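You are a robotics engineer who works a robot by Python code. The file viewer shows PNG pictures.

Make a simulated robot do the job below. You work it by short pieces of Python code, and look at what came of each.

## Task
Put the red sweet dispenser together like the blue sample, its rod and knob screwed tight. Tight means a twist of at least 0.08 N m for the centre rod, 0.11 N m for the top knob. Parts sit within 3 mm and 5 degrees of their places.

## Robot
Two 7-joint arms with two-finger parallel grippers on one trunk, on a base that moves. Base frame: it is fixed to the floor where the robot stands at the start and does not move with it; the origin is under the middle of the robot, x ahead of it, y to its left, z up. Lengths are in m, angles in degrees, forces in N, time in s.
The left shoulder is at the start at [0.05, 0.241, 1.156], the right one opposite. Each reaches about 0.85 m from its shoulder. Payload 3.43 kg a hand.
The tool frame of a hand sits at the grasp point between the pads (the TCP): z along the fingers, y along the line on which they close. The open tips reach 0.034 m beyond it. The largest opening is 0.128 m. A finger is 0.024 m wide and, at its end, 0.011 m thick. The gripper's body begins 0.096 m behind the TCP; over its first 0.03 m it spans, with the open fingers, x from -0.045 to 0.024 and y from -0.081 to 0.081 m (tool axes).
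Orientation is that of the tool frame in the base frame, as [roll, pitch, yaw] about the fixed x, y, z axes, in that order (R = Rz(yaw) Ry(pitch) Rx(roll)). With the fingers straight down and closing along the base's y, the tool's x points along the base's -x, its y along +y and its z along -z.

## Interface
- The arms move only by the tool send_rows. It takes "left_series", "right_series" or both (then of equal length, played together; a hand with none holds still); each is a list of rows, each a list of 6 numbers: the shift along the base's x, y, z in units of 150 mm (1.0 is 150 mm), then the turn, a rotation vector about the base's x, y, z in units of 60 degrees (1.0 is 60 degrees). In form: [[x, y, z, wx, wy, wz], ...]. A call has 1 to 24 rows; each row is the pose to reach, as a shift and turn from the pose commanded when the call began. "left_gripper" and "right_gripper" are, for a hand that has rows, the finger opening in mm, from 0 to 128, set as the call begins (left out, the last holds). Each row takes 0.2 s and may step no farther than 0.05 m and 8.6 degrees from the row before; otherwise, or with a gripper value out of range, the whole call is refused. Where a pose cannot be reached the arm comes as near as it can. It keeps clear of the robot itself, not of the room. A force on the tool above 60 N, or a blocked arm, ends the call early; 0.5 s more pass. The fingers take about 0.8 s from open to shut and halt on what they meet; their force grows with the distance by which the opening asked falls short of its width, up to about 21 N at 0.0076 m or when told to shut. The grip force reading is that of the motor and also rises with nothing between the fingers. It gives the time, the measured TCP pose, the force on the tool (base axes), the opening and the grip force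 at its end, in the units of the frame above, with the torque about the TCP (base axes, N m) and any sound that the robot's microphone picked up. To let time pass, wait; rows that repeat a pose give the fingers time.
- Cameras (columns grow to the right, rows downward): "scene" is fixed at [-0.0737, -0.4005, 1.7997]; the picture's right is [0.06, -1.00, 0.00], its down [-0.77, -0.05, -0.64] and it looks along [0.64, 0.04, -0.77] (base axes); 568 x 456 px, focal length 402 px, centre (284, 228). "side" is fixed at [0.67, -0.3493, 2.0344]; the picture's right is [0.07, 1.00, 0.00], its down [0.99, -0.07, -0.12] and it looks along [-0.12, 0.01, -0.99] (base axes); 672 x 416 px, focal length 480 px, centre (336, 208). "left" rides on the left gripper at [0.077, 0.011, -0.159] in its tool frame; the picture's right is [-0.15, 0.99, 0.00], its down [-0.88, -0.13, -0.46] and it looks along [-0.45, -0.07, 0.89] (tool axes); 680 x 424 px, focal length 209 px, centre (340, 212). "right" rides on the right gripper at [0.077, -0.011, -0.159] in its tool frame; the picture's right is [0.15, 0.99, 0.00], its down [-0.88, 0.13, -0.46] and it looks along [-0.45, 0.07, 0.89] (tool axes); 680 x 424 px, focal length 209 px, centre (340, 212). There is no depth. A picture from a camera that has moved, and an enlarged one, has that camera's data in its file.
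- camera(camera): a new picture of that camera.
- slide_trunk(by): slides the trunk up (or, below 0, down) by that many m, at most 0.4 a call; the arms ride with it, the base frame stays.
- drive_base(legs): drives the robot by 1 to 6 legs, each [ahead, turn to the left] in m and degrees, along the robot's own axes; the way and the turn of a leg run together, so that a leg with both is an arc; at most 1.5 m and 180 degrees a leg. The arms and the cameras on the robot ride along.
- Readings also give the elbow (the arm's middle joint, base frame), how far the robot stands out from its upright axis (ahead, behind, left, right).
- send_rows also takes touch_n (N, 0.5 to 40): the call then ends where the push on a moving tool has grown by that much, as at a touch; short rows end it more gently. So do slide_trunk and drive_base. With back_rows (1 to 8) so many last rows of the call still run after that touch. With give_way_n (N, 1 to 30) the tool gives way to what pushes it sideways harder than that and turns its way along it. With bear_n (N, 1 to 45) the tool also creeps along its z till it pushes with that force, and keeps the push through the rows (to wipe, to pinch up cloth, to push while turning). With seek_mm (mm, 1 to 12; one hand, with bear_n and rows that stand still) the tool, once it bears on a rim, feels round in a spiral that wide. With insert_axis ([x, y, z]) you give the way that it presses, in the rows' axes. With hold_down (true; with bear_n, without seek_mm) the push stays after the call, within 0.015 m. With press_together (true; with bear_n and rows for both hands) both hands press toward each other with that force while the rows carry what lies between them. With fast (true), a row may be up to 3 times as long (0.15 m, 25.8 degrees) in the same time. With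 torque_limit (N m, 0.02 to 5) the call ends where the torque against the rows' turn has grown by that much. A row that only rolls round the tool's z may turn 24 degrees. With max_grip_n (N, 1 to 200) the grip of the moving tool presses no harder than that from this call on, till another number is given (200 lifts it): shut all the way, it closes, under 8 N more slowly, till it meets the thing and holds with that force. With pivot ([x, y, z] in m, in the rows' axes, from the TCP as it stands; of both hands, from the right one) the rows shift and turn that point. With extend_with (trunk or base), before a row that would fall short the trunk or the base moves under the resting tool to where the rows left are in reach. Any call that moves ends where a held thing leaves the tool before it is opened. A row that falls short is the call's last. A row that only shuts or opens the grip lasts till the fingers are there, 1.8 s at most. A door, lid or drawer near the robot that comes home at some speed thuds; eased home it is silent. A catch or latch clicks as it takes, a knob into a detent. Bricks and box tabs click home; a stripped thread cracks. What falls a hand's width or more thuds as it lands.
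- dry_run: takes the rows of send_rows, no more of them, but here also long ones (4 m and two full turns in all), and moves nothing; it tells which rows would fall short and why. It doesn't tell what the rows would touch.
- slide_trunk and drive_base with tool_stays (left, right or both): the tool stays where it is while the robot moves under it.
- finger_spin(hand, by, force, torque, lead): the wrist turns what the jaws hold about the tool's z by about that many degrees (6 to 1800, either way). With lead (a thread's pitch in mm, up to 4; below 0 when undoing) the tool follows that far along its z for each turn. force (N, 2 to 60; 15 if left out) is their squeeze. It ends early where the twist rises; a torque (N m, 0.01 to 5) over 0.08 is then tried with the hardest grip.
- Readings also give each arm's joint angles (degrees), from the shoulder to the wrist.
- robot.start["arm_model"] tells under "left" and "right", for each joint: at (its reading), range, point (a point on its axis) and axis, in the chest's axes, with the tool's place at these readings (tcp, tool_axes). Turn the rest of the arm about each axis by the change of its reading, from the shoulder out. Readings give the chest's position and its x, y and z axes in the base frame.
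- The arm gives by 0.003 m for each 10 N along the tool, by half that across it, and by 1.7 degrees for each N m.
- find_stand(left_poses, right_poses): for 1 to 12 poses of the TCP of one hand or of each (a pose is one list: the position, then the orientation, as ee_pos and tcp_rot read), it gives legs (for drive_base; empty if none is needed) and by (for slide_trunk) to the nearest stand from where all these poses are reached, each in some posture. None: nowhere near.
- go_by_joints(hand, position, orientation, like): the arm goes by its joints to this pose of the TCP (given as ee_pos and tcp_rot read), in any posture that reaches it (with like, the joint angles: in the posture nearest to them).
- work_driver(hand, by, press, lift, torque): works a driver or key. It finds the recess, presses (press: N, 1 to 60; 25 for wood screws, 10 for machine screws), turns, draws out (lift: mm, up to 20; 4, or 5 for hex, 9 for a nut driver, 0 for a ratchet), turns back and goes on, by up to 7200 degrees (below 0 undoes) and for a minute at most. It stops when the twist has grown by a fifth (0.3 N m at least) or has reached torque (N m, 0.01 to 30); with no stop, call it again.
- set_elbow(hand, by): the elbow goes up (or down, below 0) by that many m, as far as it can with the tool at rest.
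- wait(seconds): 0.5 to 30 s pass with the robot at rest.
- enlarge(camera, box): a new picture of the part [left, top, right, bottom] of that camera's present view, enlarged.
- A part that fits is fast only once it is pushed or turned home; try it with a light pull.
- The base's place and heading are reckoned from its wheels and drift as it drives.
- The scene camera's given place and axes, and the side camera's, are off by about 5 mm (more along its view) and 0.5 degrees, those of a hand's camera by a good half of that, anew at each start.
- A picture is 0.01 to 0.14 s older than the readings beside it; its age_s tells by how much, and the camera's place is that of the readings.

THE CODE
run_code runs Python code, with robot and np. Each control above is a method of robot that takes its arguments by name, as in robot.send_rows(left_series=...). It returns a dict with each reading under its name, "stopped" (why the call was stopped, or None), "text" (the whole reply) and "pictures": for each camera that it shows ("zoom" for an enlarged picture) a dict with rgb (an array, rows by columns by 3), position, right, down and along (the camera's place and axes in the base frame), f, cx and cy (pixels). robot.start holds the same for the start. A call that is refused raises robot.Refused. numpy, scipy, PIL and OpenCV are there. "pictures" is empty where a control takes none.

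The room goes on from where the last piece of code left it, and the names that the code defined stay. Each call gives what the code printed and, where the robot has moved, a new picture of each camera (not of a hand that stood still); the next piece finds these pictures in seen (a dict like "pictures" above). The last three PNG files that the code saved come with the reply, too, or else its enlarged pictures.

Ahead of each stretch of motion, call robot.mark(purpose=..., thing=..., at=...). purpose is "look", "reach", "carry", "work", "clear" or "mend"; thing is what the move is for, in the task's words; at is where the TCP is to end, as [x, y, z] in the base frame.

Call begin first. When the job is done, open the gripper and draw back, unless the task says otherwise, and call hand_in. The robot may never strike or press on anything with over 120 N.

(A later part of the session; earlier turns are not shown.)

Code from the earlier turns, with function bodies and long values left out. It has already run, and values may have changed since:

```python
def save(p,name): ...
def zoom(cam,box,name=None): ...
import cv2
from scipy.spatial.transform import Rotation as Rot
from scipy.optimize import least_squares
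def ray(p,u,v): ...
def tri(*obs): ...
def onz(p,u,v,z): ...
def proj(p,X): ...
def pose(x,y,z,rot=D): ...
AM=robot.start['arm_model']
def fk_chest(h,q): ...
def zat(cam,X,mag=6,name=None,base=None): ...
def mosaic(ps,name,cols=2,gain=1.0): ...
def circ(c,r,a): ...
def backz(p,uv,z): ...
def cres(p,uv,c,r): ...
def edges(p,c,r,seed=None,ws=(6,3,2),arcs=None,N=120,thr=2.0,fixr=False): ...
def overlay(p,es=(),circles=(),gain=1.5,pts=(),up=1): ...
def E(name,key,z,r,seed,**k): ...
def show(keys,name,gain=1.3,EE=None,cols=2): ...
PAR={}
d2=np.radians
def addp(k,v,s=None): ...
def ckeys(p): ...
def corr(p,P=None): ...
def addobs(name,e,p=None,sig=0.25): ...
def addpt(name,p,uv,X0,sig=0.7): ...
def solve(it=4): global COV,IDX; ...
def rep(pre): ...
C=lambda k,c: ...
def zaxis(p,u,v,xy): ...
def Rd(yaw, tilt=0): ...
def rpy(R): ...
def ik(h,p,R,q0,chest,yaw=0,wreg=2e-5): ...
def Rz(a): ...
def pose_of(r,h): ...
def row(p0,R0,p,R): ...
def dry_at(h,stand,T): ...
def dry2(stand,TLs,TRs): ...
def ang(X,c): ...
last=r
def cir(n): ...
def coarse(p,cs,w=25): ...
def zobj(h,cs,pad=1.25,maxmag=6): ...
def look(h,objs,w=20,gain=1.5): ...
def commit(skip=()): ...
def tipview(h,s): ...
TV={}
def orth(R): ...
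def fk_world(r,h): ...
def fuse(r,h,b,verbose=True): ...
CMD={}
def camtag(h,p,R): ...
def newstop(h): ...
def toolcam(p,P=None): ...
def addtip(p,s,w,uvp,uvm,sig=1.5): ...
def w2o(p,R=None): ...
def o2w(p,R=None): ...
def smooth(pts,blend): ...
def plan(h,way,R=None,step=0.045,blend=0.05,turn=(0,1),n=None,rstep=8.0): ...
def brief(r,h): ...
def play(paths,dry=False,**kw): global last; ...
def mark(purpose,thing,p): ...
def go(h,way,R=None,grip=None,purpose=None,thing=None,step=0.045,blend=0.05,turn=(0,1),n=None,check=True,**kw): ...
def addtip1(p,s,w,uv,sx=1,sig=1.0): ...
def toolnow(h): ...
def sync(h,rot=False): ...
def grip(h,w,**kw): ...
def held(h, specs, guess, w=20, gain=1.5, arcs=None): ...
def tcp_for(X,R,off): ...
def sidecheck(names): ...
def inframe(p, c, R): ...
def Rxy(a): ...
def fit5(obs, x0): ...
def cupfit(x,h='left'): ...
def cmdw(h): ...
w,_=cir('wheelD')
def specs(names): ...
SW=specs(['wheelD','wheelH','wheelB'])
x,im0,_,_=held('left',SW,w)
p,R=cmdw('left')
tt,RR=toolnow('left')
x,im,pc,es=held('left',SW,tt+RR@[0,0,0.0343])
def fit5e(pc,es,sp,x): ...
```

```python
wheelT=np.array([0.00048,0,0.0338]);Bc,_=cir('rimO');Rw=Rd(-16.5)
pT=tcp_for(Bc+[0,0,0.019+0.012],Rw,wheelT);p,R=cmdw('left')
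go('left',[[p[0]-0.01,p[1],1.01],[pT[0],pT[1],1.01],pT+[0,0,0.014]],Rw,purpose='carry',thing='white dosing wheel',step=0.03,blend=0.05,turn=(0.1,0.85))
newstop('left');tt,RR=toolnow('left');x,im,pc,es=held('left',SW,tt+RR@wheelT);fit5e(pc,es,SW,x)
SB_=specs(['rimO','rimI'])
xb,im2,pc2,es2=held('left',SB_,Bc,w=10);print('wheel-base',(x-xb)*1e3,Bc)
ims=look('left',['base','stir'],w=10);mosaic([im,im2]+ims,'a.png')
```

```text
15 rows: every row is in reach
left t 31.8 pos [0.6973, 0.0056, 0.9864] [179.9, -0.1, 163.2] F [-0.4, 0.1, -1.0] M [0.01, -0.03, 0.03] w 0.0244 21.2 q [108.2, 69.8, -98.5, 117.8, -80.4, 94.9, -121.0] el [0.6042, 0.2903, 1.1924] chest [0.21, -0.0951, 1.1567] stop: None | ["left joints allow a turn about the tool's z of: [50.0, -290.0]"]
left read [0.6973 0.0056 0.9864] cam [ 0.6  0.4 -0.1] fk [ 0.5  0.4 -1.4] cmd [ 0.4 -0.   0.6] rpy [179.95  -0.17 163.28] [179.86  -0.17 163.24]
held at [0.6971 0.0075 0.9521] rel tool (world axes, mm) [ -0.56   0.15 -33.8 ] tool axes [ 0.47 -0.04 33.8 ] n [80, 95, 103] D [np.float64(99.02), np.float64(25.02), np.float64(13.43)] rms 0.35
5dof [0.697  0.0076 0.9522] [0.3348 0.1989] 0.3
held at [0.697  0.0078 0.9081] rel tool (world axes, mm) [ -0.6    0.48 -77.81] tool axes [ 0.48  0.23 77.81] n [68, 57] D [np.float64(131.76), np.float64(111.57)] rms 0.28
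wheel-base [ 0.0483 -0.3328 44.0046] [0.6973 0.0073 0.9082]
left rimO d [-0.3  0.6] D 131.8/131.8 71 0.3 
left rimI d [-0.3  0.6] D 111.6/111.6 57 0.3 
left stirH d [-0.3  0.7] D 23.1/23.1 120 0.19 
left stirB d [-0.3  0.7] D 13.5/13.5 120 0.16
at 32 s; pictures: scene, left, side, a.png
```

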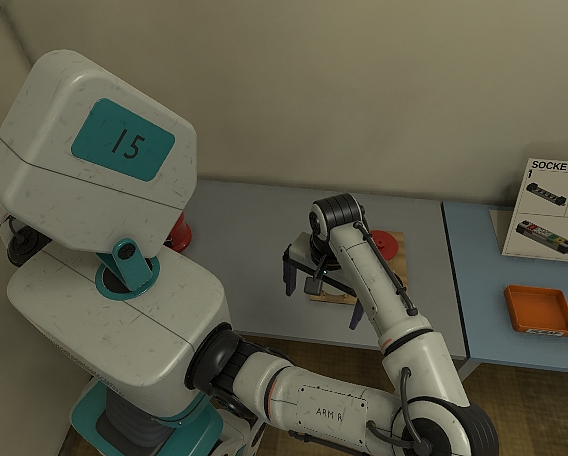

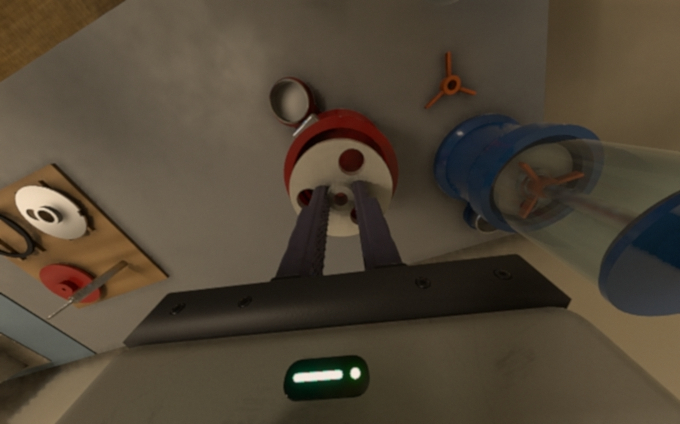

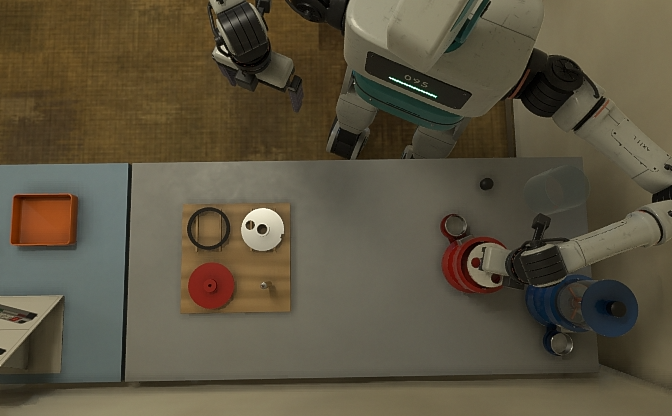

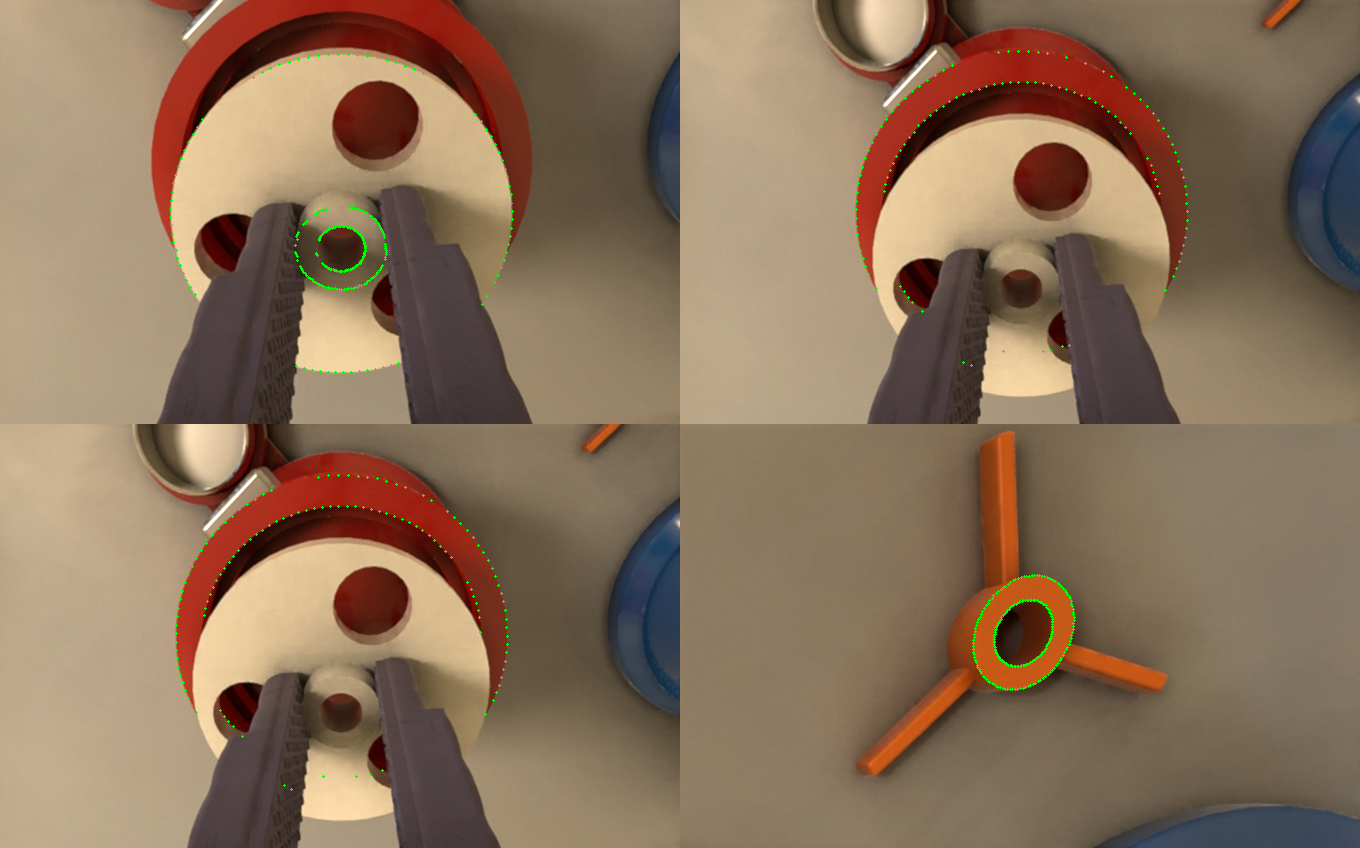

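```python
commit()
p,R=cmdw('left')
go('left',[p+[0,0.0003,-0.012],p+[0,0.0003,-0.063]],purpose='carry',thing='white dosing wheel',step=0.006,touch_n=3.5,blend=0.005)
newstop('left');tt,RR=toolnow('left');x,im,pc,es=held('left',SW,tt+RR@wheelT);fit5e(pc,es,SW,x)
xb,im2,pc2,es2=held('left',SB_,Bc,w=10);print('wheel-base',(x-xb)*1e3,Bc)
mosaic([im,im2],'a.png')
```

```text
high [('globeT', 'l0', 3.11), ('globeB', 'l0', 3.3)]
15 rows: every row is in reach
left t 35.6 pos [0.6972, 0.0048, 0.925] [-179.8, -0.1, 163.3] F [-0.3, 0.6, -0.4] M [-0.02, 0.02, 0.01] w 0.0244 21.1 q [103.3, 70.6, -104.3, 119.2, -86.9, 86.3, -120.9] el [0.6051, 0.2898, 1.1771] chest [0.2097, -0.096, 1.1559] stop: stopped in row 15 (left hand): the force on the tool changed by as much as was asked; the commanded pose now lies on the row's line, as far along as the tool got | ["left joints allow a turn about the tool's z of: [50.0, -290.0]", "stopped in row 15 (left hand): the force on the tool changed by as much as was asked; the commanded pose now lies on the row's line, as far along as the tool got"]
left read [0.6972 0.0048 0.925 ] cam [ 0.7  1.1 -0.1] fk [ 0.6  0.7 -0. ] cmd [0. 0. 0.] rpy [179.97  -0.06 163.3 ] [-179.89   -0.07  163.33]
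held at [0.6971 0.0069 0.8911] rel tool (world axes, mm) [ -0.54   0.15 -33.9 ] tool axes [ 0.52 -0.03 33.9 ] n [94, 83, 73] D [np.float64(99.03), np.float64(25.1), np.float64(12.94)] rms 0.59
5dof [0.6971 0.0069 0.891 ] [ 0.2463 -0.2812] 0.55
held at [0.6968 0.0068 0.908 ] rel tool (world axes, mm) [ -0.85   0.1  -16.97] tool axes [ 0.82 -0.15 16.97] n [94, 98] D [np.float64(131.6), np.float64(111.5)] rms 0.28
wheel-base [  0.3075   0.047  -16.9308] [0.6973 0.0073 0.9082]
at 36 s; pictures: scene, left, side, a.png
```

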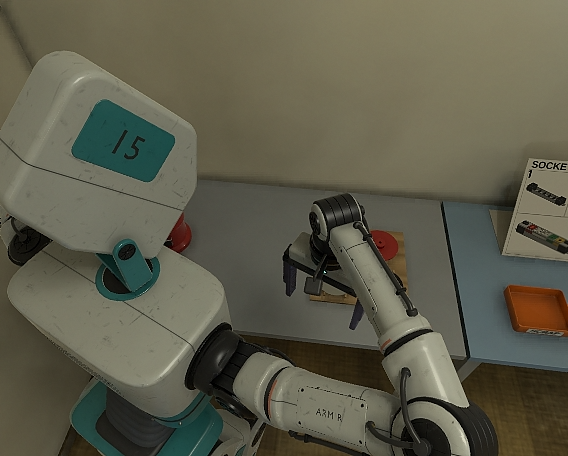

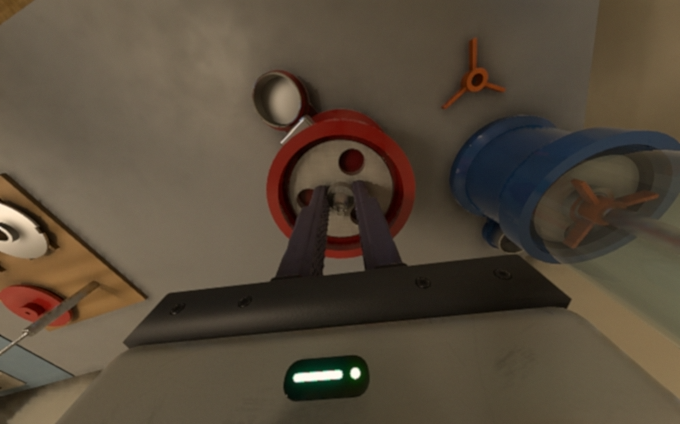

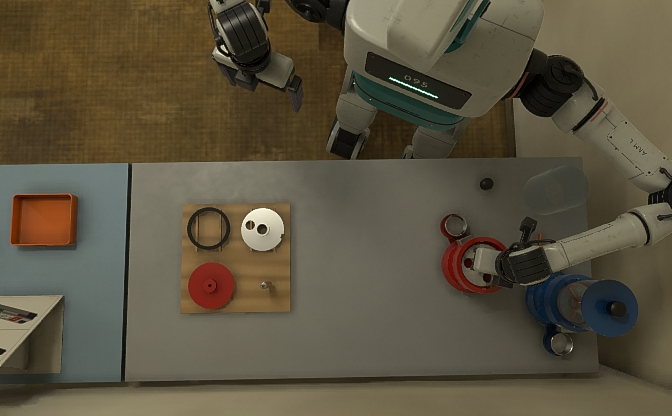

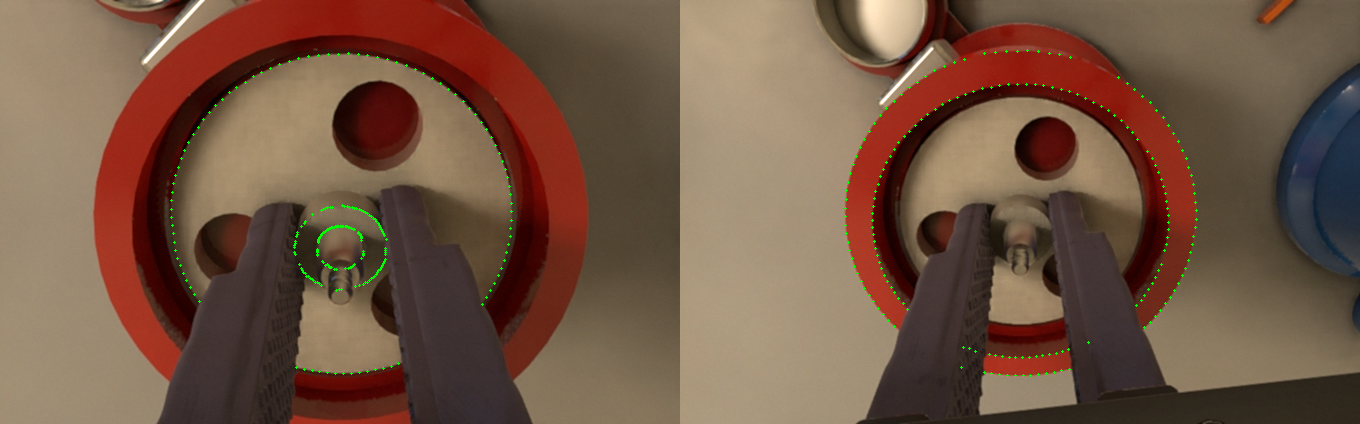

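```python
def track(h,q,poses,chest,yaw,sub=8):
    out=[];Rc=Rz(yaw);q=np.array(q,float);a,b,_=fk_chest(h,q);p0,R0=Rc@a+chest,Rc@b
    for p,R in poses:
        rv=Rot.from_matrix(R@R0.T).as_rotvec()
        for t in np.arange(1,sub+1)/sub:
            q,e,el=ik(h,p0+(np.array(p)-p0)*t,Rot.from_rotvec(rv*t).as_matrix()@R0,q,chest,yaw)
        out.append((q.copy(),e,el));p0,R0=np.array(p),R;print(np.round(p,3),np.round(q),'err %.4f'%e,'el',np.round(el,3))
    return out
ch=np.array([0.2097,-0.096,1.156])
track('left',[95,63.3,-117.2,134.4,-104.7,72,-69.4],[([0.591,-0.024,1.0],Rd(10)),([0.877,0.002,0.976],Rd(12))],ch,-27.8)
track('left',[86.1,24.4,-103.3,46.5,-82.1,76.8,-130.7],[([0.875,-0.151,0.885],Rd(0)),([0.6,-0.12,0.885],Rd(12)),([0.593,-0.03,0.871],Rd(17))],ch,-27.8)
def ikel(h,p,R,q0,chest,yaw,ez):
    Rc=Rz(yaw);pc=Rc.T@(np.array(p)-chest);Rt=Rc.T@R;rg=np.array(AM[h]['range']);q0=np.clip(q0,rg[:,0]+3.1,rg[:,1]-3.1)
    def f(q):
        a,b,pts=fk_chest(h,q);return np.r_[a-pc,0.2*cv2.Rodrigues(b@Rt.T)[0].ravel(),0.02*(pts[3][2]+chest[2]-ez)]
    s=least_squares(f,q0,bounds=(rg[:,0]+3,rg[:,1]-3));return s.x,np.linalg.norm(s.fun[:6]),Rc@fk_chest(h,s.x)[2][3]+chest
for n,p,y in[('park',[0.56,0.22,1.05],0),('stir',[0.671,0.194,0.82],5),('globe',[0.528,0.227,0.90],5),('globeHi',[0.6,0.15,1.19],5),('knob',[0.49,0.075,0.815],5),('base',[0.697,0.007,1.0],0)]:
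    for ez in(1.2,1.3,1.36,1.45):
        q,e,el=ikel('left',p,Rd(y),last['left_joint angles'],ch,5,ez);print(n,ez,np.round(q),round(e,4),np.round(el,3))
```

```text
[ 0.591 -0.024  1.   ] [113.  66. -96. 136. -73.  94. -72.] err 0.0000 el [0.613 0.275 1.211]
[0.877 0.002 0.976] [ 105.   51. -105.   70.  -80.   90. -122.] err 0.0000 el [0.653 0.203 1.206]
[ 0.875 -0.151  0.885] [  90.   27.  -98.   52.  -85.   84. -128.] err 0.0000 el [0.676 0.073 1.152]
[ 0.6   -0.12   0.885] [  93.   46. -100.  125.  -93.   82.  -61.] err 0.0000 el [0.667 0.17  1.163]
[ 0.593 -0.03   0.871] [  91.   65. -103.  137.  -98.   81.  -63.] err 0.0000 el [0.626 0.265 1.155]
park 1.2 [ 106.   64.  -83.  117.  -74.  106. -129.] 0.0 [0.363 0.43  1.2  ]
park 1.3 [ 147.   57. -133.  117.  -62.   86. -138.] 0.0 [0.327 0.409 1.3  ]
park 1.36 [ 155.   52. -144.  117.  -57.   79. -141.] 0.0 [0.318 0.392 1.331]
park 1.45 [ 155.   52. -144.  117.  -57.   79. -141.] 0.0001 [0.318 0.392 1.331]
stir 1.2 [ 103.   40. -128.   94.  -81.   61. -132.] 0.0 [0.464 0.358 1.2  ]
stir 1.3 [ 113.   32. -144.   94.  -68.   50. -136.] 0.0 [0.477 0.327 1.244]
stir 1.36 [ 113.   32. -144.   94.  -68.   50. -136.] 0.0 [0.477 0.327 1.244]
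stir 1.45 [ 113.   32. -144.   94.  -68.   50. -136.] 0.0001 [0.477 0.327 1.244]
globe 1.2 [ 116.   70. -123.  129.  -89.   78. -124.] 0.0 [0.328 0.443 1.2  ]
globe 1.3 [ 133.   63. -144.  129.  -84.   68. -125.] 0.0 [0.335 0.43  1.246]
globe 1.36 [ 133.   63. -144.  129.  -84.   68. -125.] 0.0001 [0.335 0.429 1.247]
globe 1.45 [ 133.   63. -144.  129.  -84.   68. -125.] 0.0001 [0.335 0.429 1.247]
globeHi 1.2 [ 127.   41.  -90.   92.  -60.  112. -123.] 0.0001 [0.417 0.355 1.304]
globeHi 1.3 [ 127.   41.  -90.   92.  -60.  112. -123.] 0.0 [0.417 0.355 1.304]
globeHi 1.36 [ 145.   38. -116.   92.  -48.  100. -132.] 0.0 [0.375 0.339 1.36 ]
globeHi 1.45 [ 162.   26. -144.   92.  -31.   88. -147.] 0.0 [0.33  0.282 1.421]
knob 1.2 [ 102.   35. -127.  133. -104.   61.  -82.] 0.0 [0.482 0.336 1.2  ]
knob 1.3 [ 118.   21. -144.  133.  -99.   42.  -78.] 0.0 [0.496 0.273 1.277]
knob 1.36 [ 118.   21. -144.  133.  -99.   42.  -78.] 0.0 [0.496 0.273 1.277]
knob 1.45 [ 118.   21. -144.  133.  -99.   42.  -78.] 0.0001 [0.496 0.273 1.277]
base 1.2 [  98.   18.  -87.   82.  -83.   96. -121.] 0.0 [0.528 0.253 1.2  ]
base 1.3 [ 120.   13. -119.   82.  -57.   76. -128.] 0.0 [0.502 0.227 1.3  ]
base 1.36 [ 133.    2. -141.   82.  -33.   63. -141.] 0.0 [0.475 0.17  1.356]
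base 1.45 [ 134.    1. -144.   82.  -29.   62. -144.] 0.0 [0.471 0.16  1.362]
at 36 s; pictures: none, as the robot has not moved
```

```python
sync('left');p,R=cmdw('left');mark('clear','white dosing wheel',p);grip('left',36)
HB=15.0
park=np.array([0.68,0.25,1.13]);rel=Rz(-27.8-HB)@(park-ch)+ch
go('left',[p+[0,0,0.12],rel],Rd(-27.8-HB+3),purpose='clear',thing='white dosing wheel',blend=0.06,turn=(0.3,1))
el=np.array(last['left_elbow']);print('elbow after turn',Rz(27.8+HB)@(el-ch)+ch)
newstop('left');ims=look('left',['base'],w=10);commit();mosaic(ims,'a.png',cols=1)
```

```text
left t 36.3 pos [0.6972, 0.0048, 0.925] [-179.8, -0.1, 163.3] F [-0.1, -0.3, -0.4] M [-0.01, 0.0, 0.0] w 0.0363 0.1 q [103.3, 70.6, -104.3, 119.2, -86.9, 86.3, -120.9] el [0.6051, 0.2898, 1.1771] chest [0.2097, -0.0959, 1.1559] stop: None | ['left_mean force: [0.06, -0.18, -0.07]', 'right_mean force: [-0.05, 0.06, 0.29]', "left joints allow a turn about the tool's z of: [50.0, -290.0]"]
10 rows: every row is in reach
left t 38.9 pos [0.7873, -0.1624, 1.1295] [179.9, -0.1, 140.0] F [0.4, -0.8, 0.1] M [-0.04, -0.01, -0.02] w 0.0363 0.0 q [114.2, 28.4, -92.3, 64.5, -74.3, 107.5, -154.2] el [0.6559, 0.0851, 1.2712] chest [0.2097, -0.0958, 1.1559] stop: None | ["left joints allow a turn about the tool's z of: [20.0, -340.0]"]
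elbow after turn [0.414  0.34   1.2712]
left read [ 0.7873 -0.1624  1.1295] cam [ 0.4  0.1 -2. ] fk [ 1.1 -0.5 -0.1] cmd [ 1.8 -1.1  0.5] rpy [179.94  -0.25 139.86] [179.99  -0.17 139.89]
left rimO d [-0.9  1. ] D 132.0/131.8 64 0.26 
left rimI d [-0.8  0.8] D 111.5/111.6 69 0.26 
high [('globeT', 'l0', 3.11), ('globeB', 'l0', 3.3)]
at 39 s; pictures: scene, left, side, a.png
```

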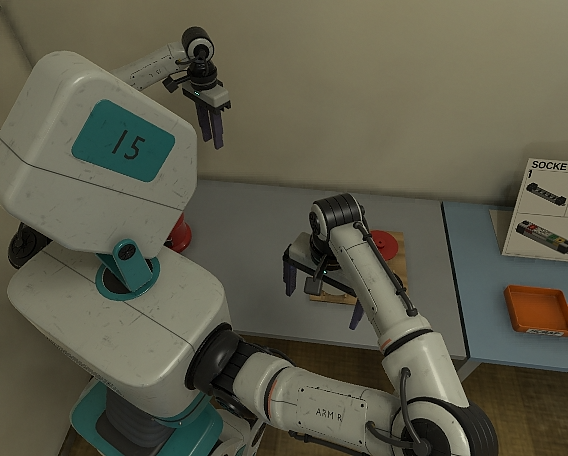

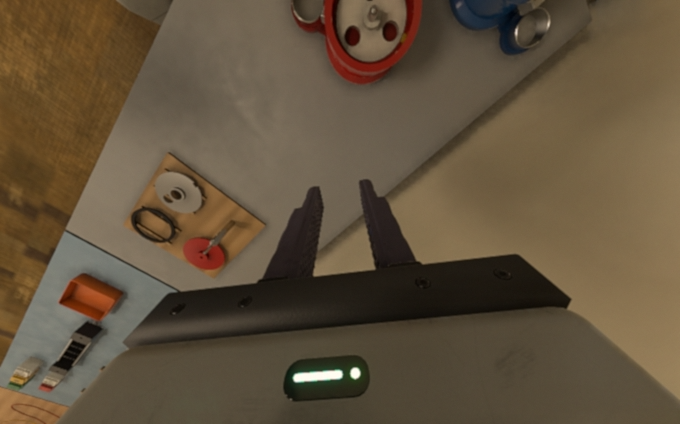

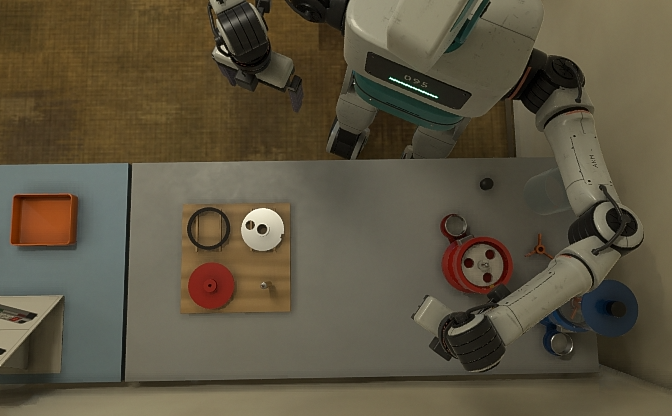

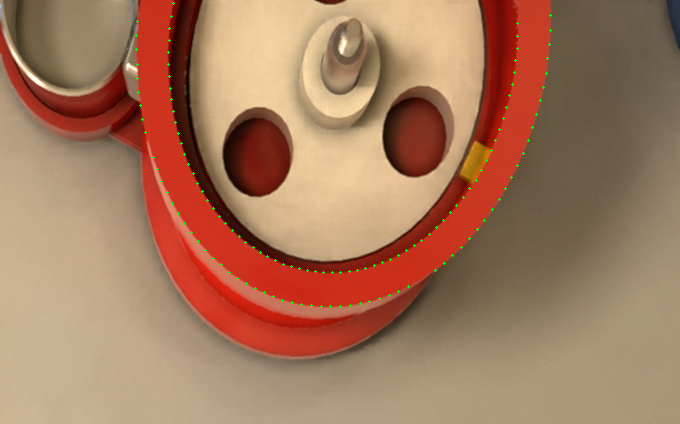

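```python
def dryturn(h,T,dh):
    Rs=Rz(-dh);rows=[row(*CMD[h],Rs@(np.array(p)-ch)+ch,Rs@R) for p,R in T]
    t=robot.dry_run(**{h+'_series':rows})['text'];print(h,t);return t.startswith('every')
ok=dryturn('right',[(p,Rd(y)) for p,y in [([0.565,-0.517,0.95],70),([0.565,-0.517,0.833],70),([0.565,-0.45,1.0],70),([0.696,0.008,1.0],20),([0.696,0.008,0.93],20),([0.696,0.008,1.12],20),([0.552,-0.655,0.83],0),([0.697,-0.655,0.835],0),([0.696,0.008,1.03],20),([0.696,0.008,1.03],80),([0.696,0.008,1.03],-40)]],42.8)
if ok:
    robot.mark(purpose='reach',thing='metal cover plate',at=[0.529,-0.288,1.12])
    last=robot.drive_base(legs=[[0,42.5]]);print(last['text'])
    STAND=2;addp('odo:2',PAR['odo:1'].copy(),[.02,.02,.03]);CMD.clear()
    newstop('left');newstop('right')
```

```text
right every row is in reach
clock: 41.3
left_ee_pos: [0.684, 0.2417, 1.1295]
left_tcp_rot: [-180.0, 0.1, -178.1]
left_force: [0.0, 0.5, -0.1]
left_moment: [0.04, 0.03, -0.01]
left_grip_width: 0.0363
left_grip_force: 0.0
left_joint angles: [114.1, 28.5, -92.2, 64.5, -74.3, 107.3, -154.2]
left_elbow: [0.4133, 0.3402, 1.2729]
right_ee_pos: [0.5257, -0.2936, 1.1202]
right_tcp_rot: [180.0, 0.0, -165.8]
right_force: [0.9, -0.1, -0.1]
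right_moment: [-0.02, 0.0, 0.02]
right_grip_width: 0.1279
right_grip_force: 0.1
right_joint angles: [2.8, 123.6, 33.3, 131.0, 138.1, -90.8, 50.9]
right_elbow: [0.3918, -0.5572, 1.3392]
trunk travel left (down, up): [-0.327, 0.074]
robot x, y, heading: [0.2104, -0.0979, 14.3]
stands out: [0.591, 0.28, 0.434, 0.566]
chest position: [0.2097, -0.0962, 1.1559]
chest axes: [[0.9694, 0.2455, 0.0], [-0.2455, 0.9694, 0.0002], [0.0, -0.0002, 1.0]]
left read [0.684  0.2417 1.1295] cam [ 1.8  0.3 -0.5] fk [ 1.1 -0.1 -0.4] cmd  rpy [-179.84    0.03 -178.22] [-179.81   -0.02 -178.02]
right read [ 0.5257 -0.2936  1.1202] cam [ 0.2 -1.1  0.6] fk [-0.7 -0.5 -0.3] cmd  rpy [ 179.99   -0.07 -165.79] [ 179.99   -0.09 -165.82]
at 41 s; pictures: scene, right, left, side
```

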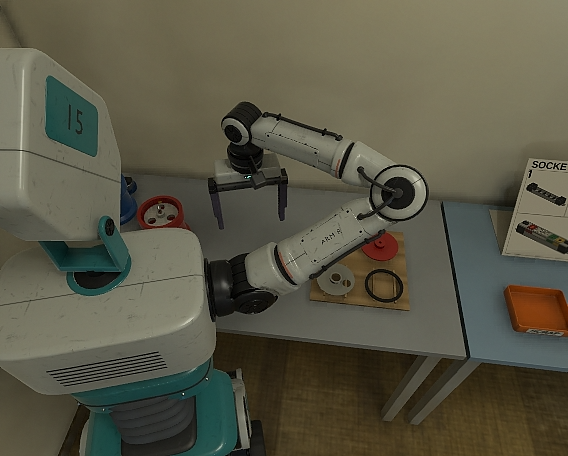

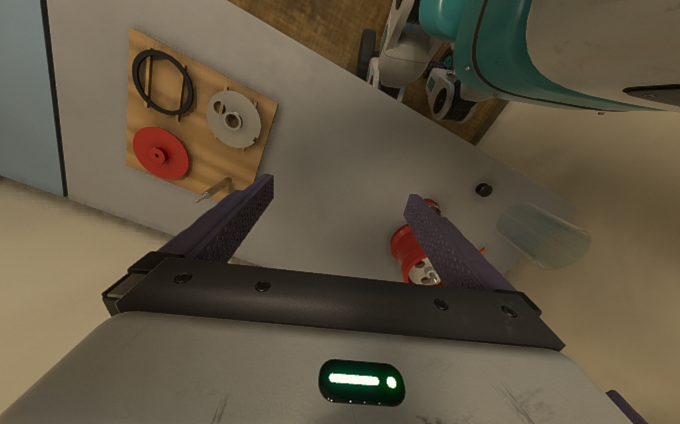

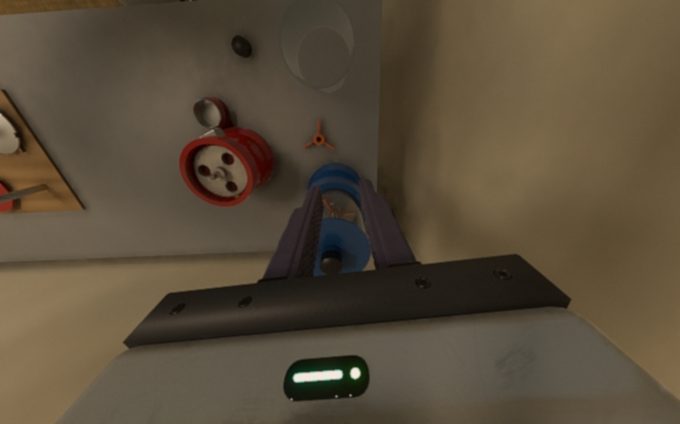

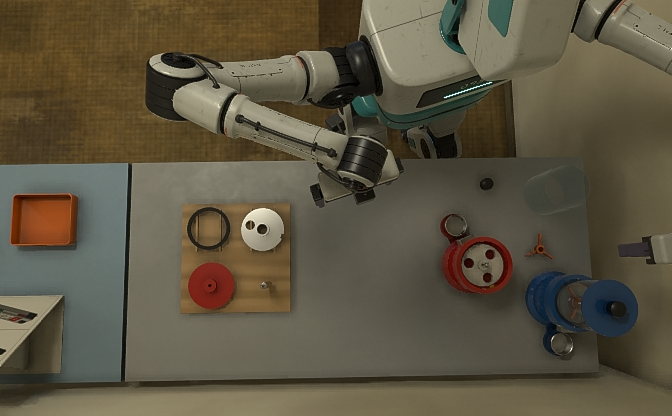

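```python
ims=look('left',['base','stir','knob','globe'],w=40)+look('right',['plate','ring','lid','knob'],w=40)
commit(skip=('globeT',));rep(['m:l','m:r','odo','xy','z:','tip']);mosaic(ims[:7],'a.png')
for h in('left','right'): CMD[h]=w2o(*toolnow(h))
ch=np.array([0.2097,-0.096,1.156]);HD=14.2
_=track('right',last['right_joint angles'],[([0.566,-0.517,0.95],Rd(60)),([0.566,-0.517,0.833],Rd(60)),([0.566,-0.45,1.0],Rd(60)),([0.697,0.007,1.0],Rd(11)),([0.697,0.007,0.93],Rd(11)),([0.553,-0.655,1.0],Rd(11)),([0.553,-0.655,0.83],Rd(11))],ch,HD,sub=14)
```

```text
left rimO d [-1.2  1.7] D 131.7/131.8 119 0.2 
left rimI d [-1.2  1.7] D 111.6/111.6 116 0.31 
left stirH d [-1.4  1.5] D 23.2/23.1 120 0.26 
left stirB d [-1.4  1.5] D 13.3/13.5 120 0.13 
left knobT d [-1.2  1.3] D 31.2/31.3 101 0.51 
left globeT d [-1.7  0.1] D 110.2/109.6 70 0.26 
right plateD d [2.2 1.3] D 109.6/109.7 118 0.19 
right plateH d [2.2 1.2] D 36.0/36.0 117 0.18 
right plateB d [2.2 1.2] D 27.1/27.0 120 0.15 
right ringO d [2.6 1.3] D 109.4/109.5 111 0.18 
right ringI d [2.6 1.3] D 91.7/91.7 112 0.2 
right lidD d [2.6 1.7] D 115.9/116.0 118 0.21 
right lidH d [2.6 1.7] D 32.0/32.0 120 0.14 
right lidB d [2.6 1.7] D 8.7/8.6 120 0.13 
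right knobT d [0.1 1.8] D 31.3/31.3 113 0.38 
high [('globeT', 'l0', 3.13), ('globeB', 'l0', 3.32), ('knobT', 'l18', 0.53)]
m:left [-0.3 -1.8  4.9 -0.8 -3.1  2. ] +- [0.2 0.4 0.8 0.6 0.7 0.7]
m:right [-1.2 -2.5  5.   1.9 -1.7  3.3] +- [0.2 0.4 0.8 0.9 0.9 0.9]
odo:0 [-0. -0. -0.] +- [0. 0. 0.]
xy:base [697.5   7.4] +- [0.6 0.6]
z:rim [907.9] +- [0.9]
xy:wheel [876.4   5.3] +- [0.7 0.8]
z:wheelD [790.9] +- [0.9]
z:wheelH [804.] +- [0.9]
xy:plate [ 565.  -518.5] +- [1.  0.6]
z:plateD [799.] +- [0.9]
z:plateH [807.6] +- [0.9]
xy:ring [ 551.6 -656.3] +- [1.1 0.7]
z:ring [801.] +- [0.9]
xy:lid [ 696.7 -656.9] +- [1.1 0.8]
z:lidD [800.] +- [0.9]
z:lidH [812.1] +- [0.9]
xy:tray [595.3 -24.3] +- [0.6 0.6]
z:tray [792.9] +- [0.9]
xy:cup [ 881.8 -150.5] +- [0.8 0.9]
z:cup [806.7] +- [1.1]
xy:stir [671.9 193. ] +- [0.7 0.6]
z:stir [794.9] +- [0.9]
xy:knob [490.8  74.7] +- [0.6 0.5]
z:knob [797.7] +- [0.9]
xy:globe [528.7 227. ] +- [0.7 0.6]
z:globeT [907.4] +- [0.9]
z:table [777.1] +- [1.]
odo:1 [ 0.2 -1.3  4.2] +- [0.6 0.9 1.5]
tip [11.7  0.6 32.9] +- [0.1 0.2 0.8]
odo:2 [ 0.4 -0.8  1.4] +- [0.7 1.  1.6]
[ 0.566 -0.517  0.95 ] [ 50. 120. -58. 124. 103. -76. -37.] err 0.0000 el [ 0.289 -0.611  1.253]
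[ 0.566 -0.517  0.833] [ 45. 111. -75. 122.  88. -59. -32.] err 0.0000 el [ 0.331 -0.62   1.225]
[ 0.566 -0.45   1.   ] [ 46. 115. -39. 130. 109. -86. -24.] err 0.0000 el [ 0.314 -0.613  1.252]
[0.697 0.007 1.   ] [  87.    9.  -70.   76.   82. -108.   68.] err 0.0000 el [ 0.624 -0.271  1.147]
[0.697 0.007 0.93 ] [ 83.  11. -77.  78.  80. -99.  69.] err 0.0000 el [ 0.624 -0.281  1.12 ]
[ 0.553 -0.655  1.   ] [ 79. 119. -71. 101.  97. -99. -14.] err 0.0000 el [ 0.258 -0.621  1.187]
[ 0.553 -0.655  0.83 ] [ 69. 115. -96. 100.  95. -64. -13.] err 0.0000 el [ 0.283 -0.624  1.195]
at 41 s; pictures: a.png
```

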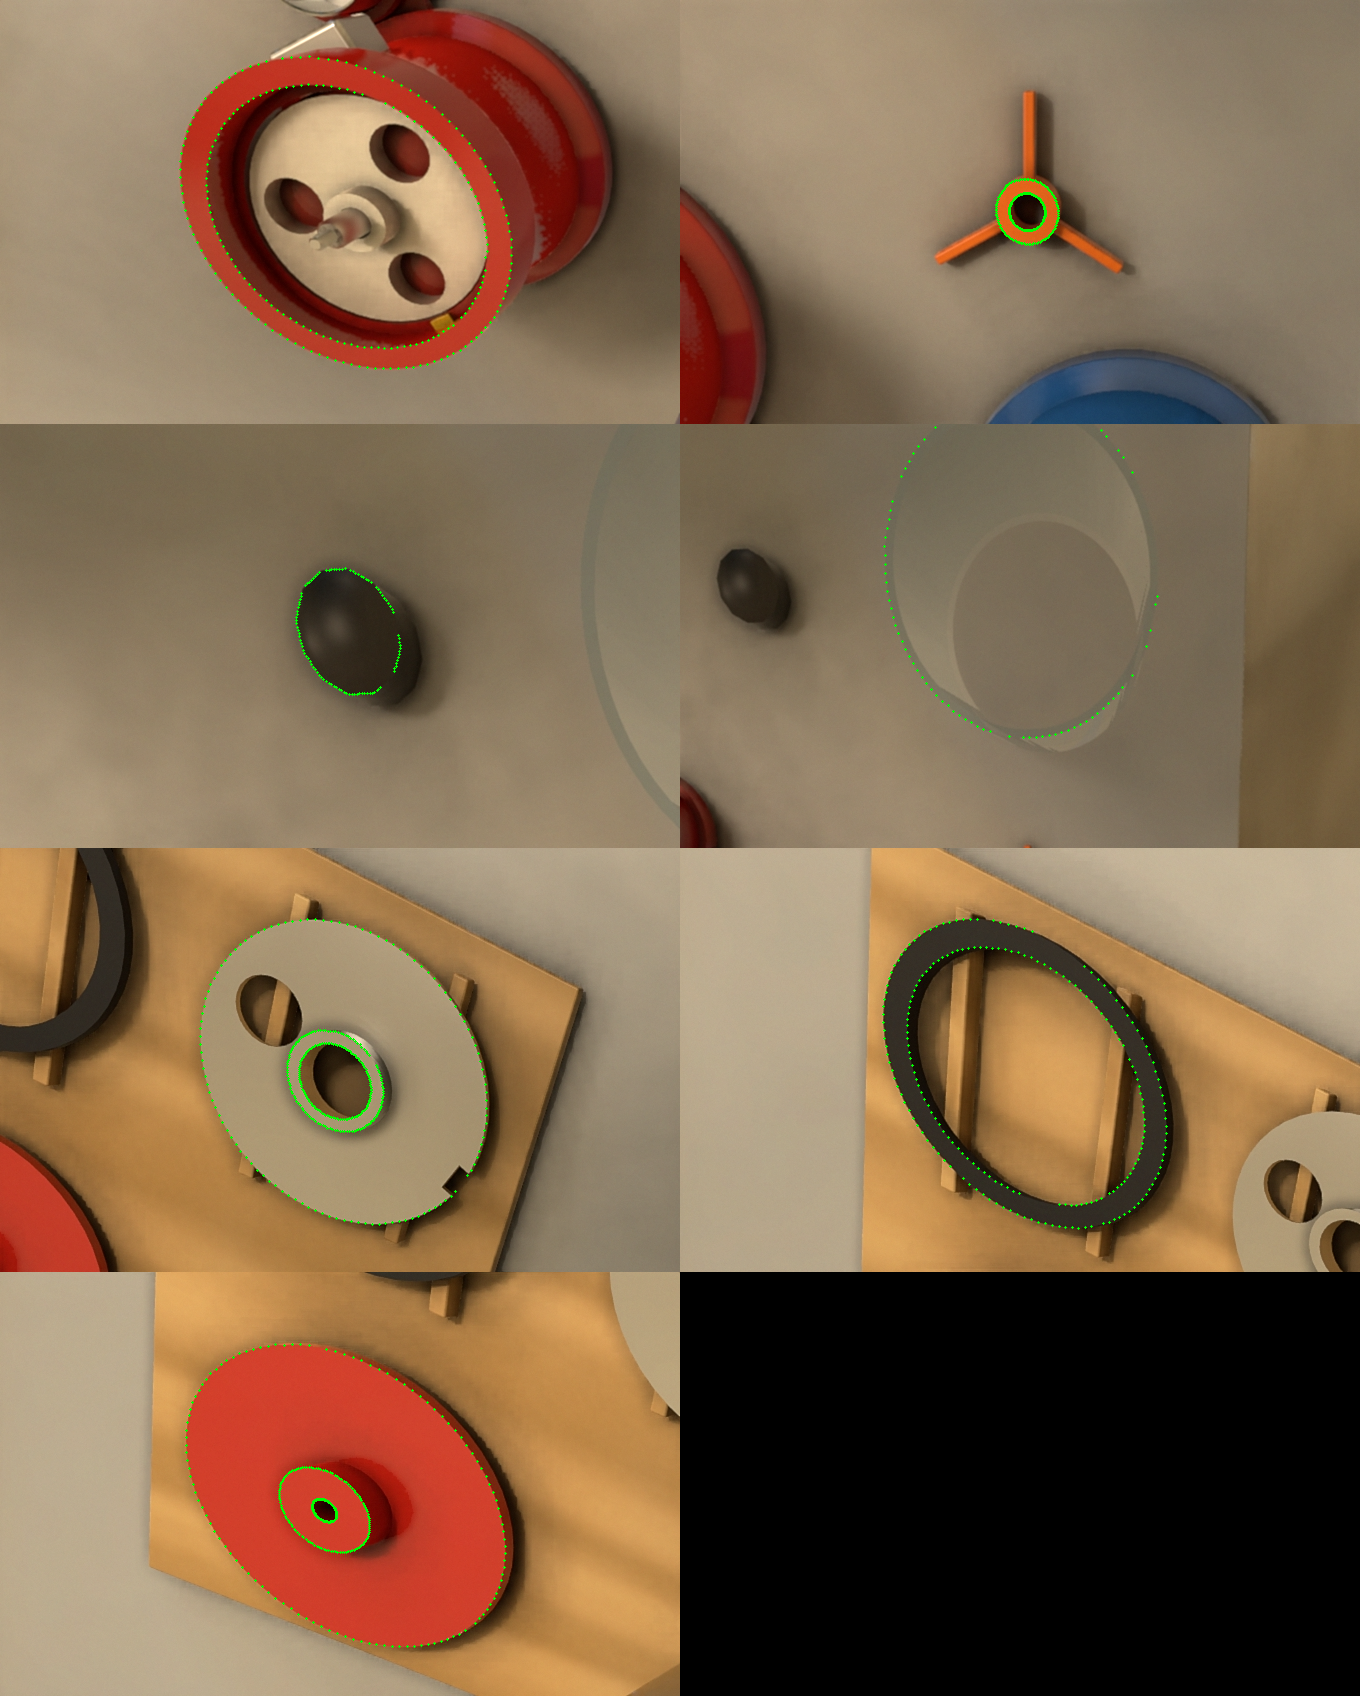

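```python
c,_=cir('plateD');SP=specs(['plateD','plateH','plateB'])
go('right',[c+[0,0,0.15],c+[0,0,0.034+0.012]],Rd(66.4),grip=50,purpose='reach',thing='metal cover plate',blend=0.08,turn=(0,0.9))
newstop('right');x,im,pc,es=held('right',SP,c);ims=look('right',['plate','ring','lid'],w=15);commit()
for s in(-1,1): TV['right',s],i2=tipview('right',s);ims.append(i2)
mosaic(ims,'a.png')
```

```text
12 rows: every row is in reach
right t 44.6 pos [0.5644, -0.5159, 0.8451] [-180.0, 0.1, -114.0] F [0.1, -0.3, -0.6] M [0.0, -0.01, -0.03] w 0.0499 0.1 q [39.3, 113.3, -69.4, 122.8, 91.2, -57.4, -39.1] el [0.3301, -0.6137, 1.2398] chest [0.2097, -0.0959, 1.1556] stop: None | ["right joints allow a turn about the tool's z of: [210.0, -130.0]"]
right read [ 0.5644 -0.5159  0.8451] cam [ 0. -3. -0.] fk [ 0.5 -2.4 -0.4] cmd [-0.6 -2.5 -0.1] rpy [-179.98    0.12 -113.87] [-179.96    0.06 -113.91]
held at [ 0.5652 -0.5177  0.7994] rel tool (world axes, mm) [ -0.45  -0.46 -45.53] tool axes [ 0.7   0.25 45.53] n [98, 118, 115] D [np.float64(109.88), np.float64(36.05), np.float64(27.2)] rms 0.24
right plateD d [0.3 0.9] D 109.9/109.7 96 0.24 
right plateH d [0.3 0.9] D 36.0/36.0 118 0.2 
right plateB d [0.3 0.9] D 27.2/27.0 114 0.18 
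right ringO d [0.4 0.8] D 109.5/109.5 61 0.4 
right ringI d [0.3 0.7] D 91.9/91.7 54 0.29 
right lidD d [0.5 0.7] D 116.0/116.0 89 0.23 
right lidH d [0.5 0.7] D 32.1/32.0 120 0.19 
right lidB d [0.5 0.7] D 8.7/8.6 120 0.12 
high [('globeT', 'l0', 3.12), ('globeB', 'l0', 3.31), ('knobT', 'l18', 0.53)]
at 45 s; pictures: scene, right, side, a.png
```

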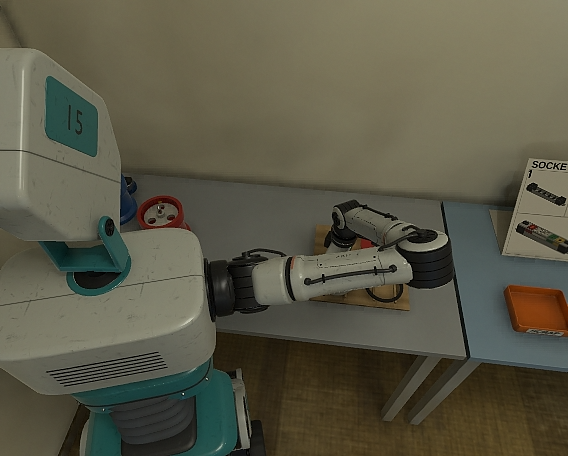

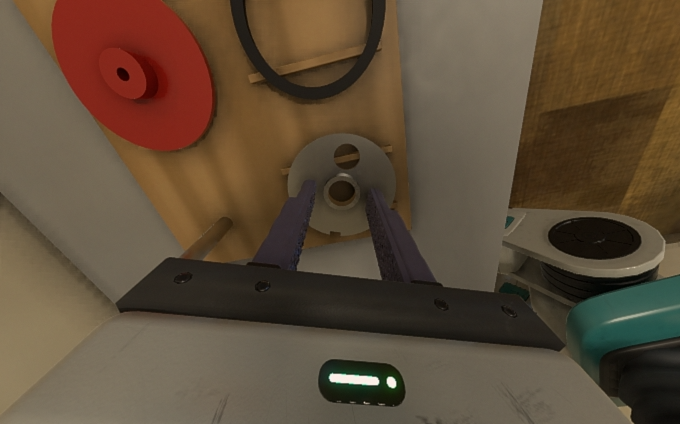

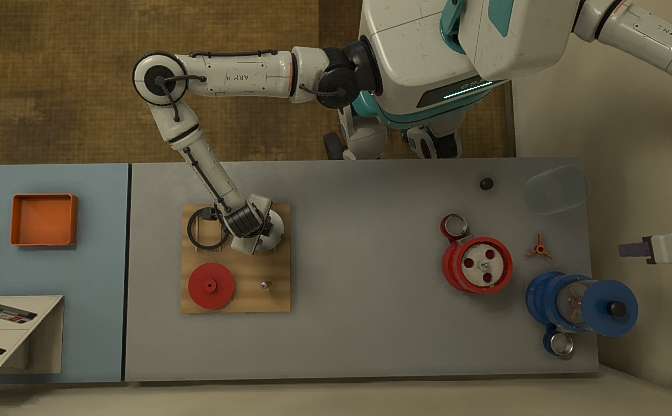

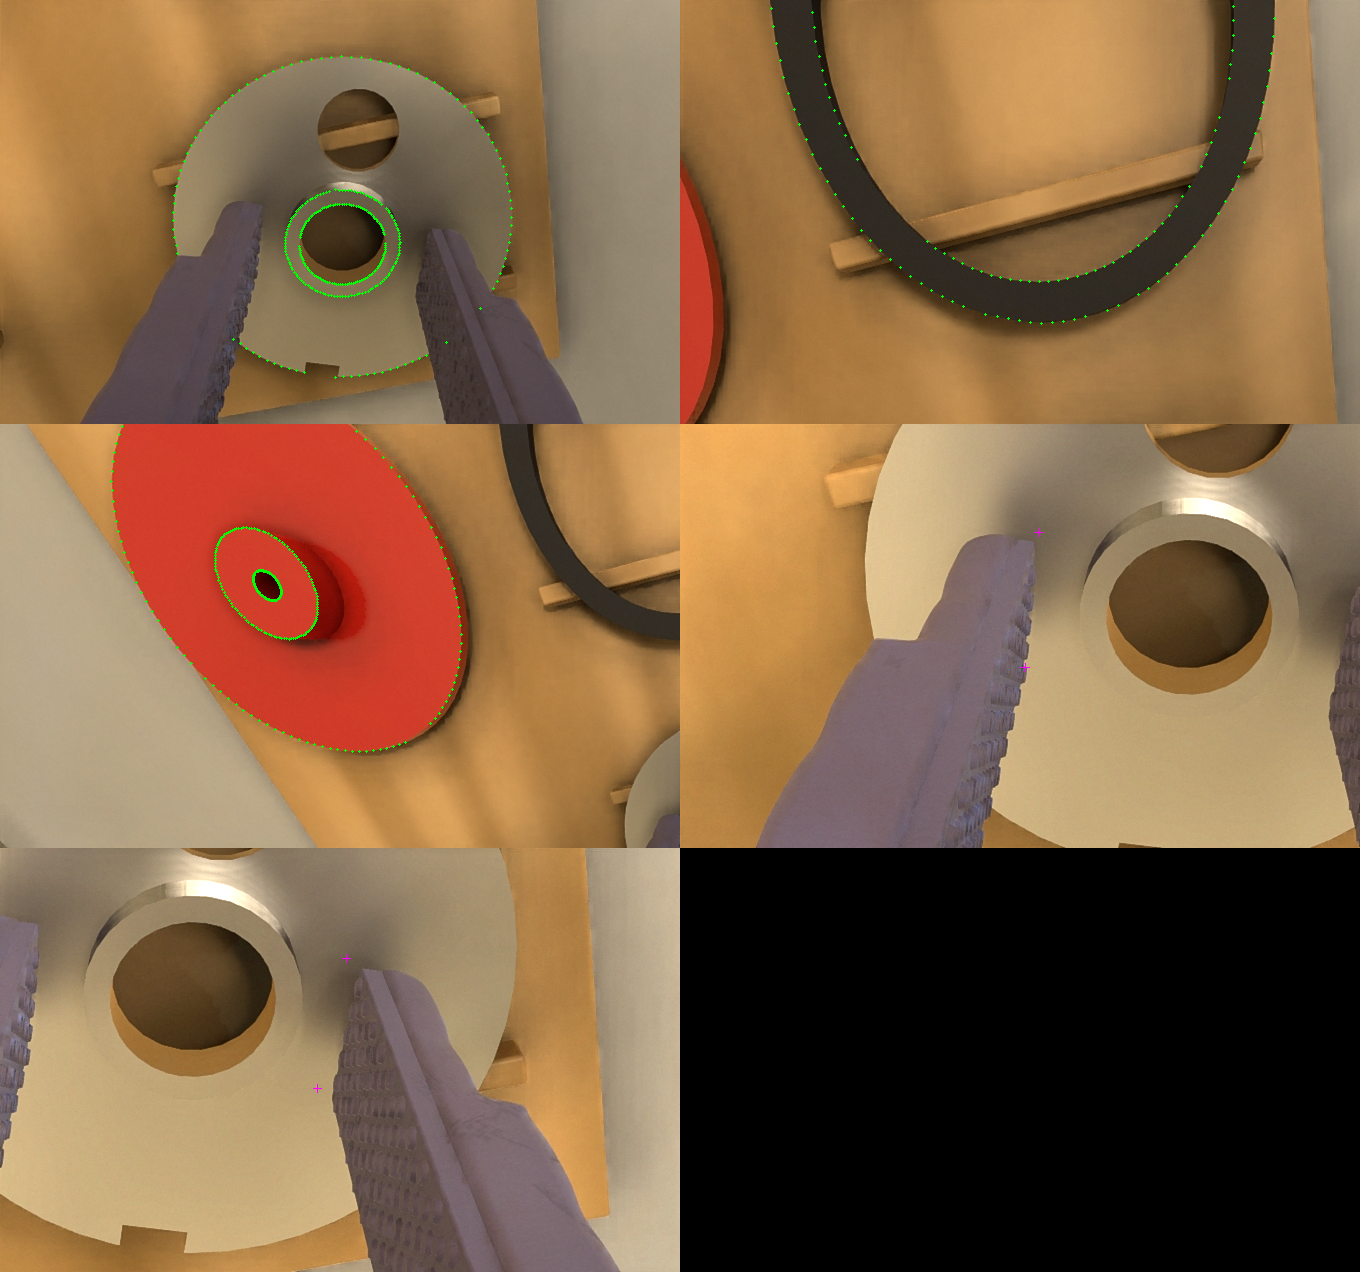

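```python
addtip1(TV['right',-1],-1,.05,(354,118));addtip1(TV['right',1],1,.05,(363,121));solve()
p,R=cmdw('right')
go('right',[p+[-0.0004,-0.0004,-0.0135]],purpose='reach',thing='metal cover plate',step=0.0035,touch_n=2)
newstop('right');x,im0,_,_=held('right',SP,c)
p,R=cmdw('right')
go('right',[p+[0,0,0.0003]],grip=0,n=1,check=False)
newstop('right');x,im0,_,_=held('right',SP,c)
p,R=cmdw('right')
go('right',[p+[0,0,0.02]],purpose='carry',thing='metal cover plate',step=0.008)
newstop('right');tt,RR=toolnow('right');x,im,pc,es=held('right',SP,tt+RR@[0,0,0.034]);fit5e(pc,es,SP,x)
plateT=RR.T@(x-tt)
def holeang(pc,x,a0):
    e=edges(pc,x+[0.0337*np.cos(d2(a0+180)),0.0337*np.sin(d2(a0+180)),0],0.0123,ws=(8,3,2));d=x-e['c'];a=np.degrees(np.arctan2(d[1],d[0]));print('notch dir from hole %.2f'%a,np.linalg.norm(d),e['r']*2000,e['n']);return a
holeang(pc,x,66.4);print(rpy(RR))
mosaic([im0,im],'a.png')
```

```text
6 rows: every row is in reach
right t 46.4 pos [0.5643, -0.5188, 0.8329] [-180.0, 0.1, -114.0] F [0.5, 0.0, 0.7] M [-0.04, 0.03, 0.04] w 0.0499 0.0 q [38.4, 112.1, -70.6, 122.2, 89.7, -55.7, -38.4] el [0.3354, -0.6146, 1.2371] chest [0.2097, -0.0959, 1.1556] stop: stopped in row 6 (right hand): the force on the tool changed by as much as was asked; the commanded pose now lies on the row's line, as far along as the tool got | ["right joints allow a turn about the tool's z of: [210.0, -130.0]", "stopped in row 6 (right hand): the force on the tool changed by as much as was asked; the commanded pose now lies on the row's line, as far along as the tool got"]
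right read [ 0.5643 -0.5188  0.8329] cam [-1.1 -1.7  0.2] fk [ 0.1  0.5 -0.1] cmd [0. 0. 0.] rpy [-179.94    0.06 -113.81] [-179.99    0.12 -113.9 ]
held at [ 0.5649 -0.5192  0.7992] rel tool (world axes, mm) [ -0.05  -0.19 -33.74] tool axes [ 0.23  0.   33.74] n [95, 118, 115] D [np.float64(109.7), np.float64(35.98), np.float64(27.17)] rms 0.26
right t 47.7 pos [0.564, -0.5189, 0.8333] [-179.9, 0.1, -114.0] F [0.1, -0.2, -0.7] M [0.0, 0.04, 0.01] w 0.0354 20.8 q [38.4, 112.3, -70.7, 122.3, 89.7, -55.6, -38.5] el [0.3337, -0.6185, 1.2377] chest [0.2097, -0.0959, 1.1556] stop: None | ["right joints allow a turn about the tool's z of: [210.0, -130.0]"]
right read [ 0.564  -0.5189  0.8333] cam [-1.1 -2.2 -0.2] fk [-0.4  0.  -0.3] cmd [ 0.3  0.1 -0.1] rpy [-179.89    0.04 -113.8 ] [-179.97    0.08 -113.87]
held at [ 0.5649 -0.519   0.7995] rel tool (world axes, mm) [  0.36   0.41 -33.69] tool axes [-0.5  -0.1  33.69] n [93, 106, 114] D [np.float64(109.91), np.float64(36.04), np.float64(27.2)] rms 0.27
4 rows: every row is in reach
right t 48.8 pos [0.5648, -0.5173, 0.8528] [-179.9, 0.0, -113.8] F [-0.2, 0.5, -0.8] M [0.0, 0.01, 0.03] w 0.0354 21.4 q [39.5, 114.3, -68.4, 123.3, 92.3, -58.1, -39.7] el [0.3251, -0.6173, 1.2438] chest [0.2097, -0.096, 1.1556] stop: None | ["right joints allow a turn about the tool's z of: [210.0, -130.0]"]
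right read [ 0.5648 -0.5173  0.8528] cam [-1.2 -4.3 -0.8] fk [ 0.2 -0.9  0. ] cmd [-0.5 -1.5  0.4] rpy [-179.86    0.04 -113.82] [-179.83    0.15 -113.79]
held at [ 0.5658 -0.5181  0.819 ] rel tool (world axes, mm) [  0.38   0.42 -33.71] tool axes [-0.51 -0.09 33.71] n [93, 104, 115] D [np.float64(109.79), np.float64(36.02), np.float64(27.19)] rms 0.28
5dof [ 0.5659 -0.5181  0.8189] [ 0.0369 -0.185 ] 0.27
notch dir from hole 66.70 0.03440523037266098 24.105036548152942 105
[-179.85620337487603, 0.040527179690304165, -113.7454452857088]
at 49 s; pictures: scene, right, side, a.png
```

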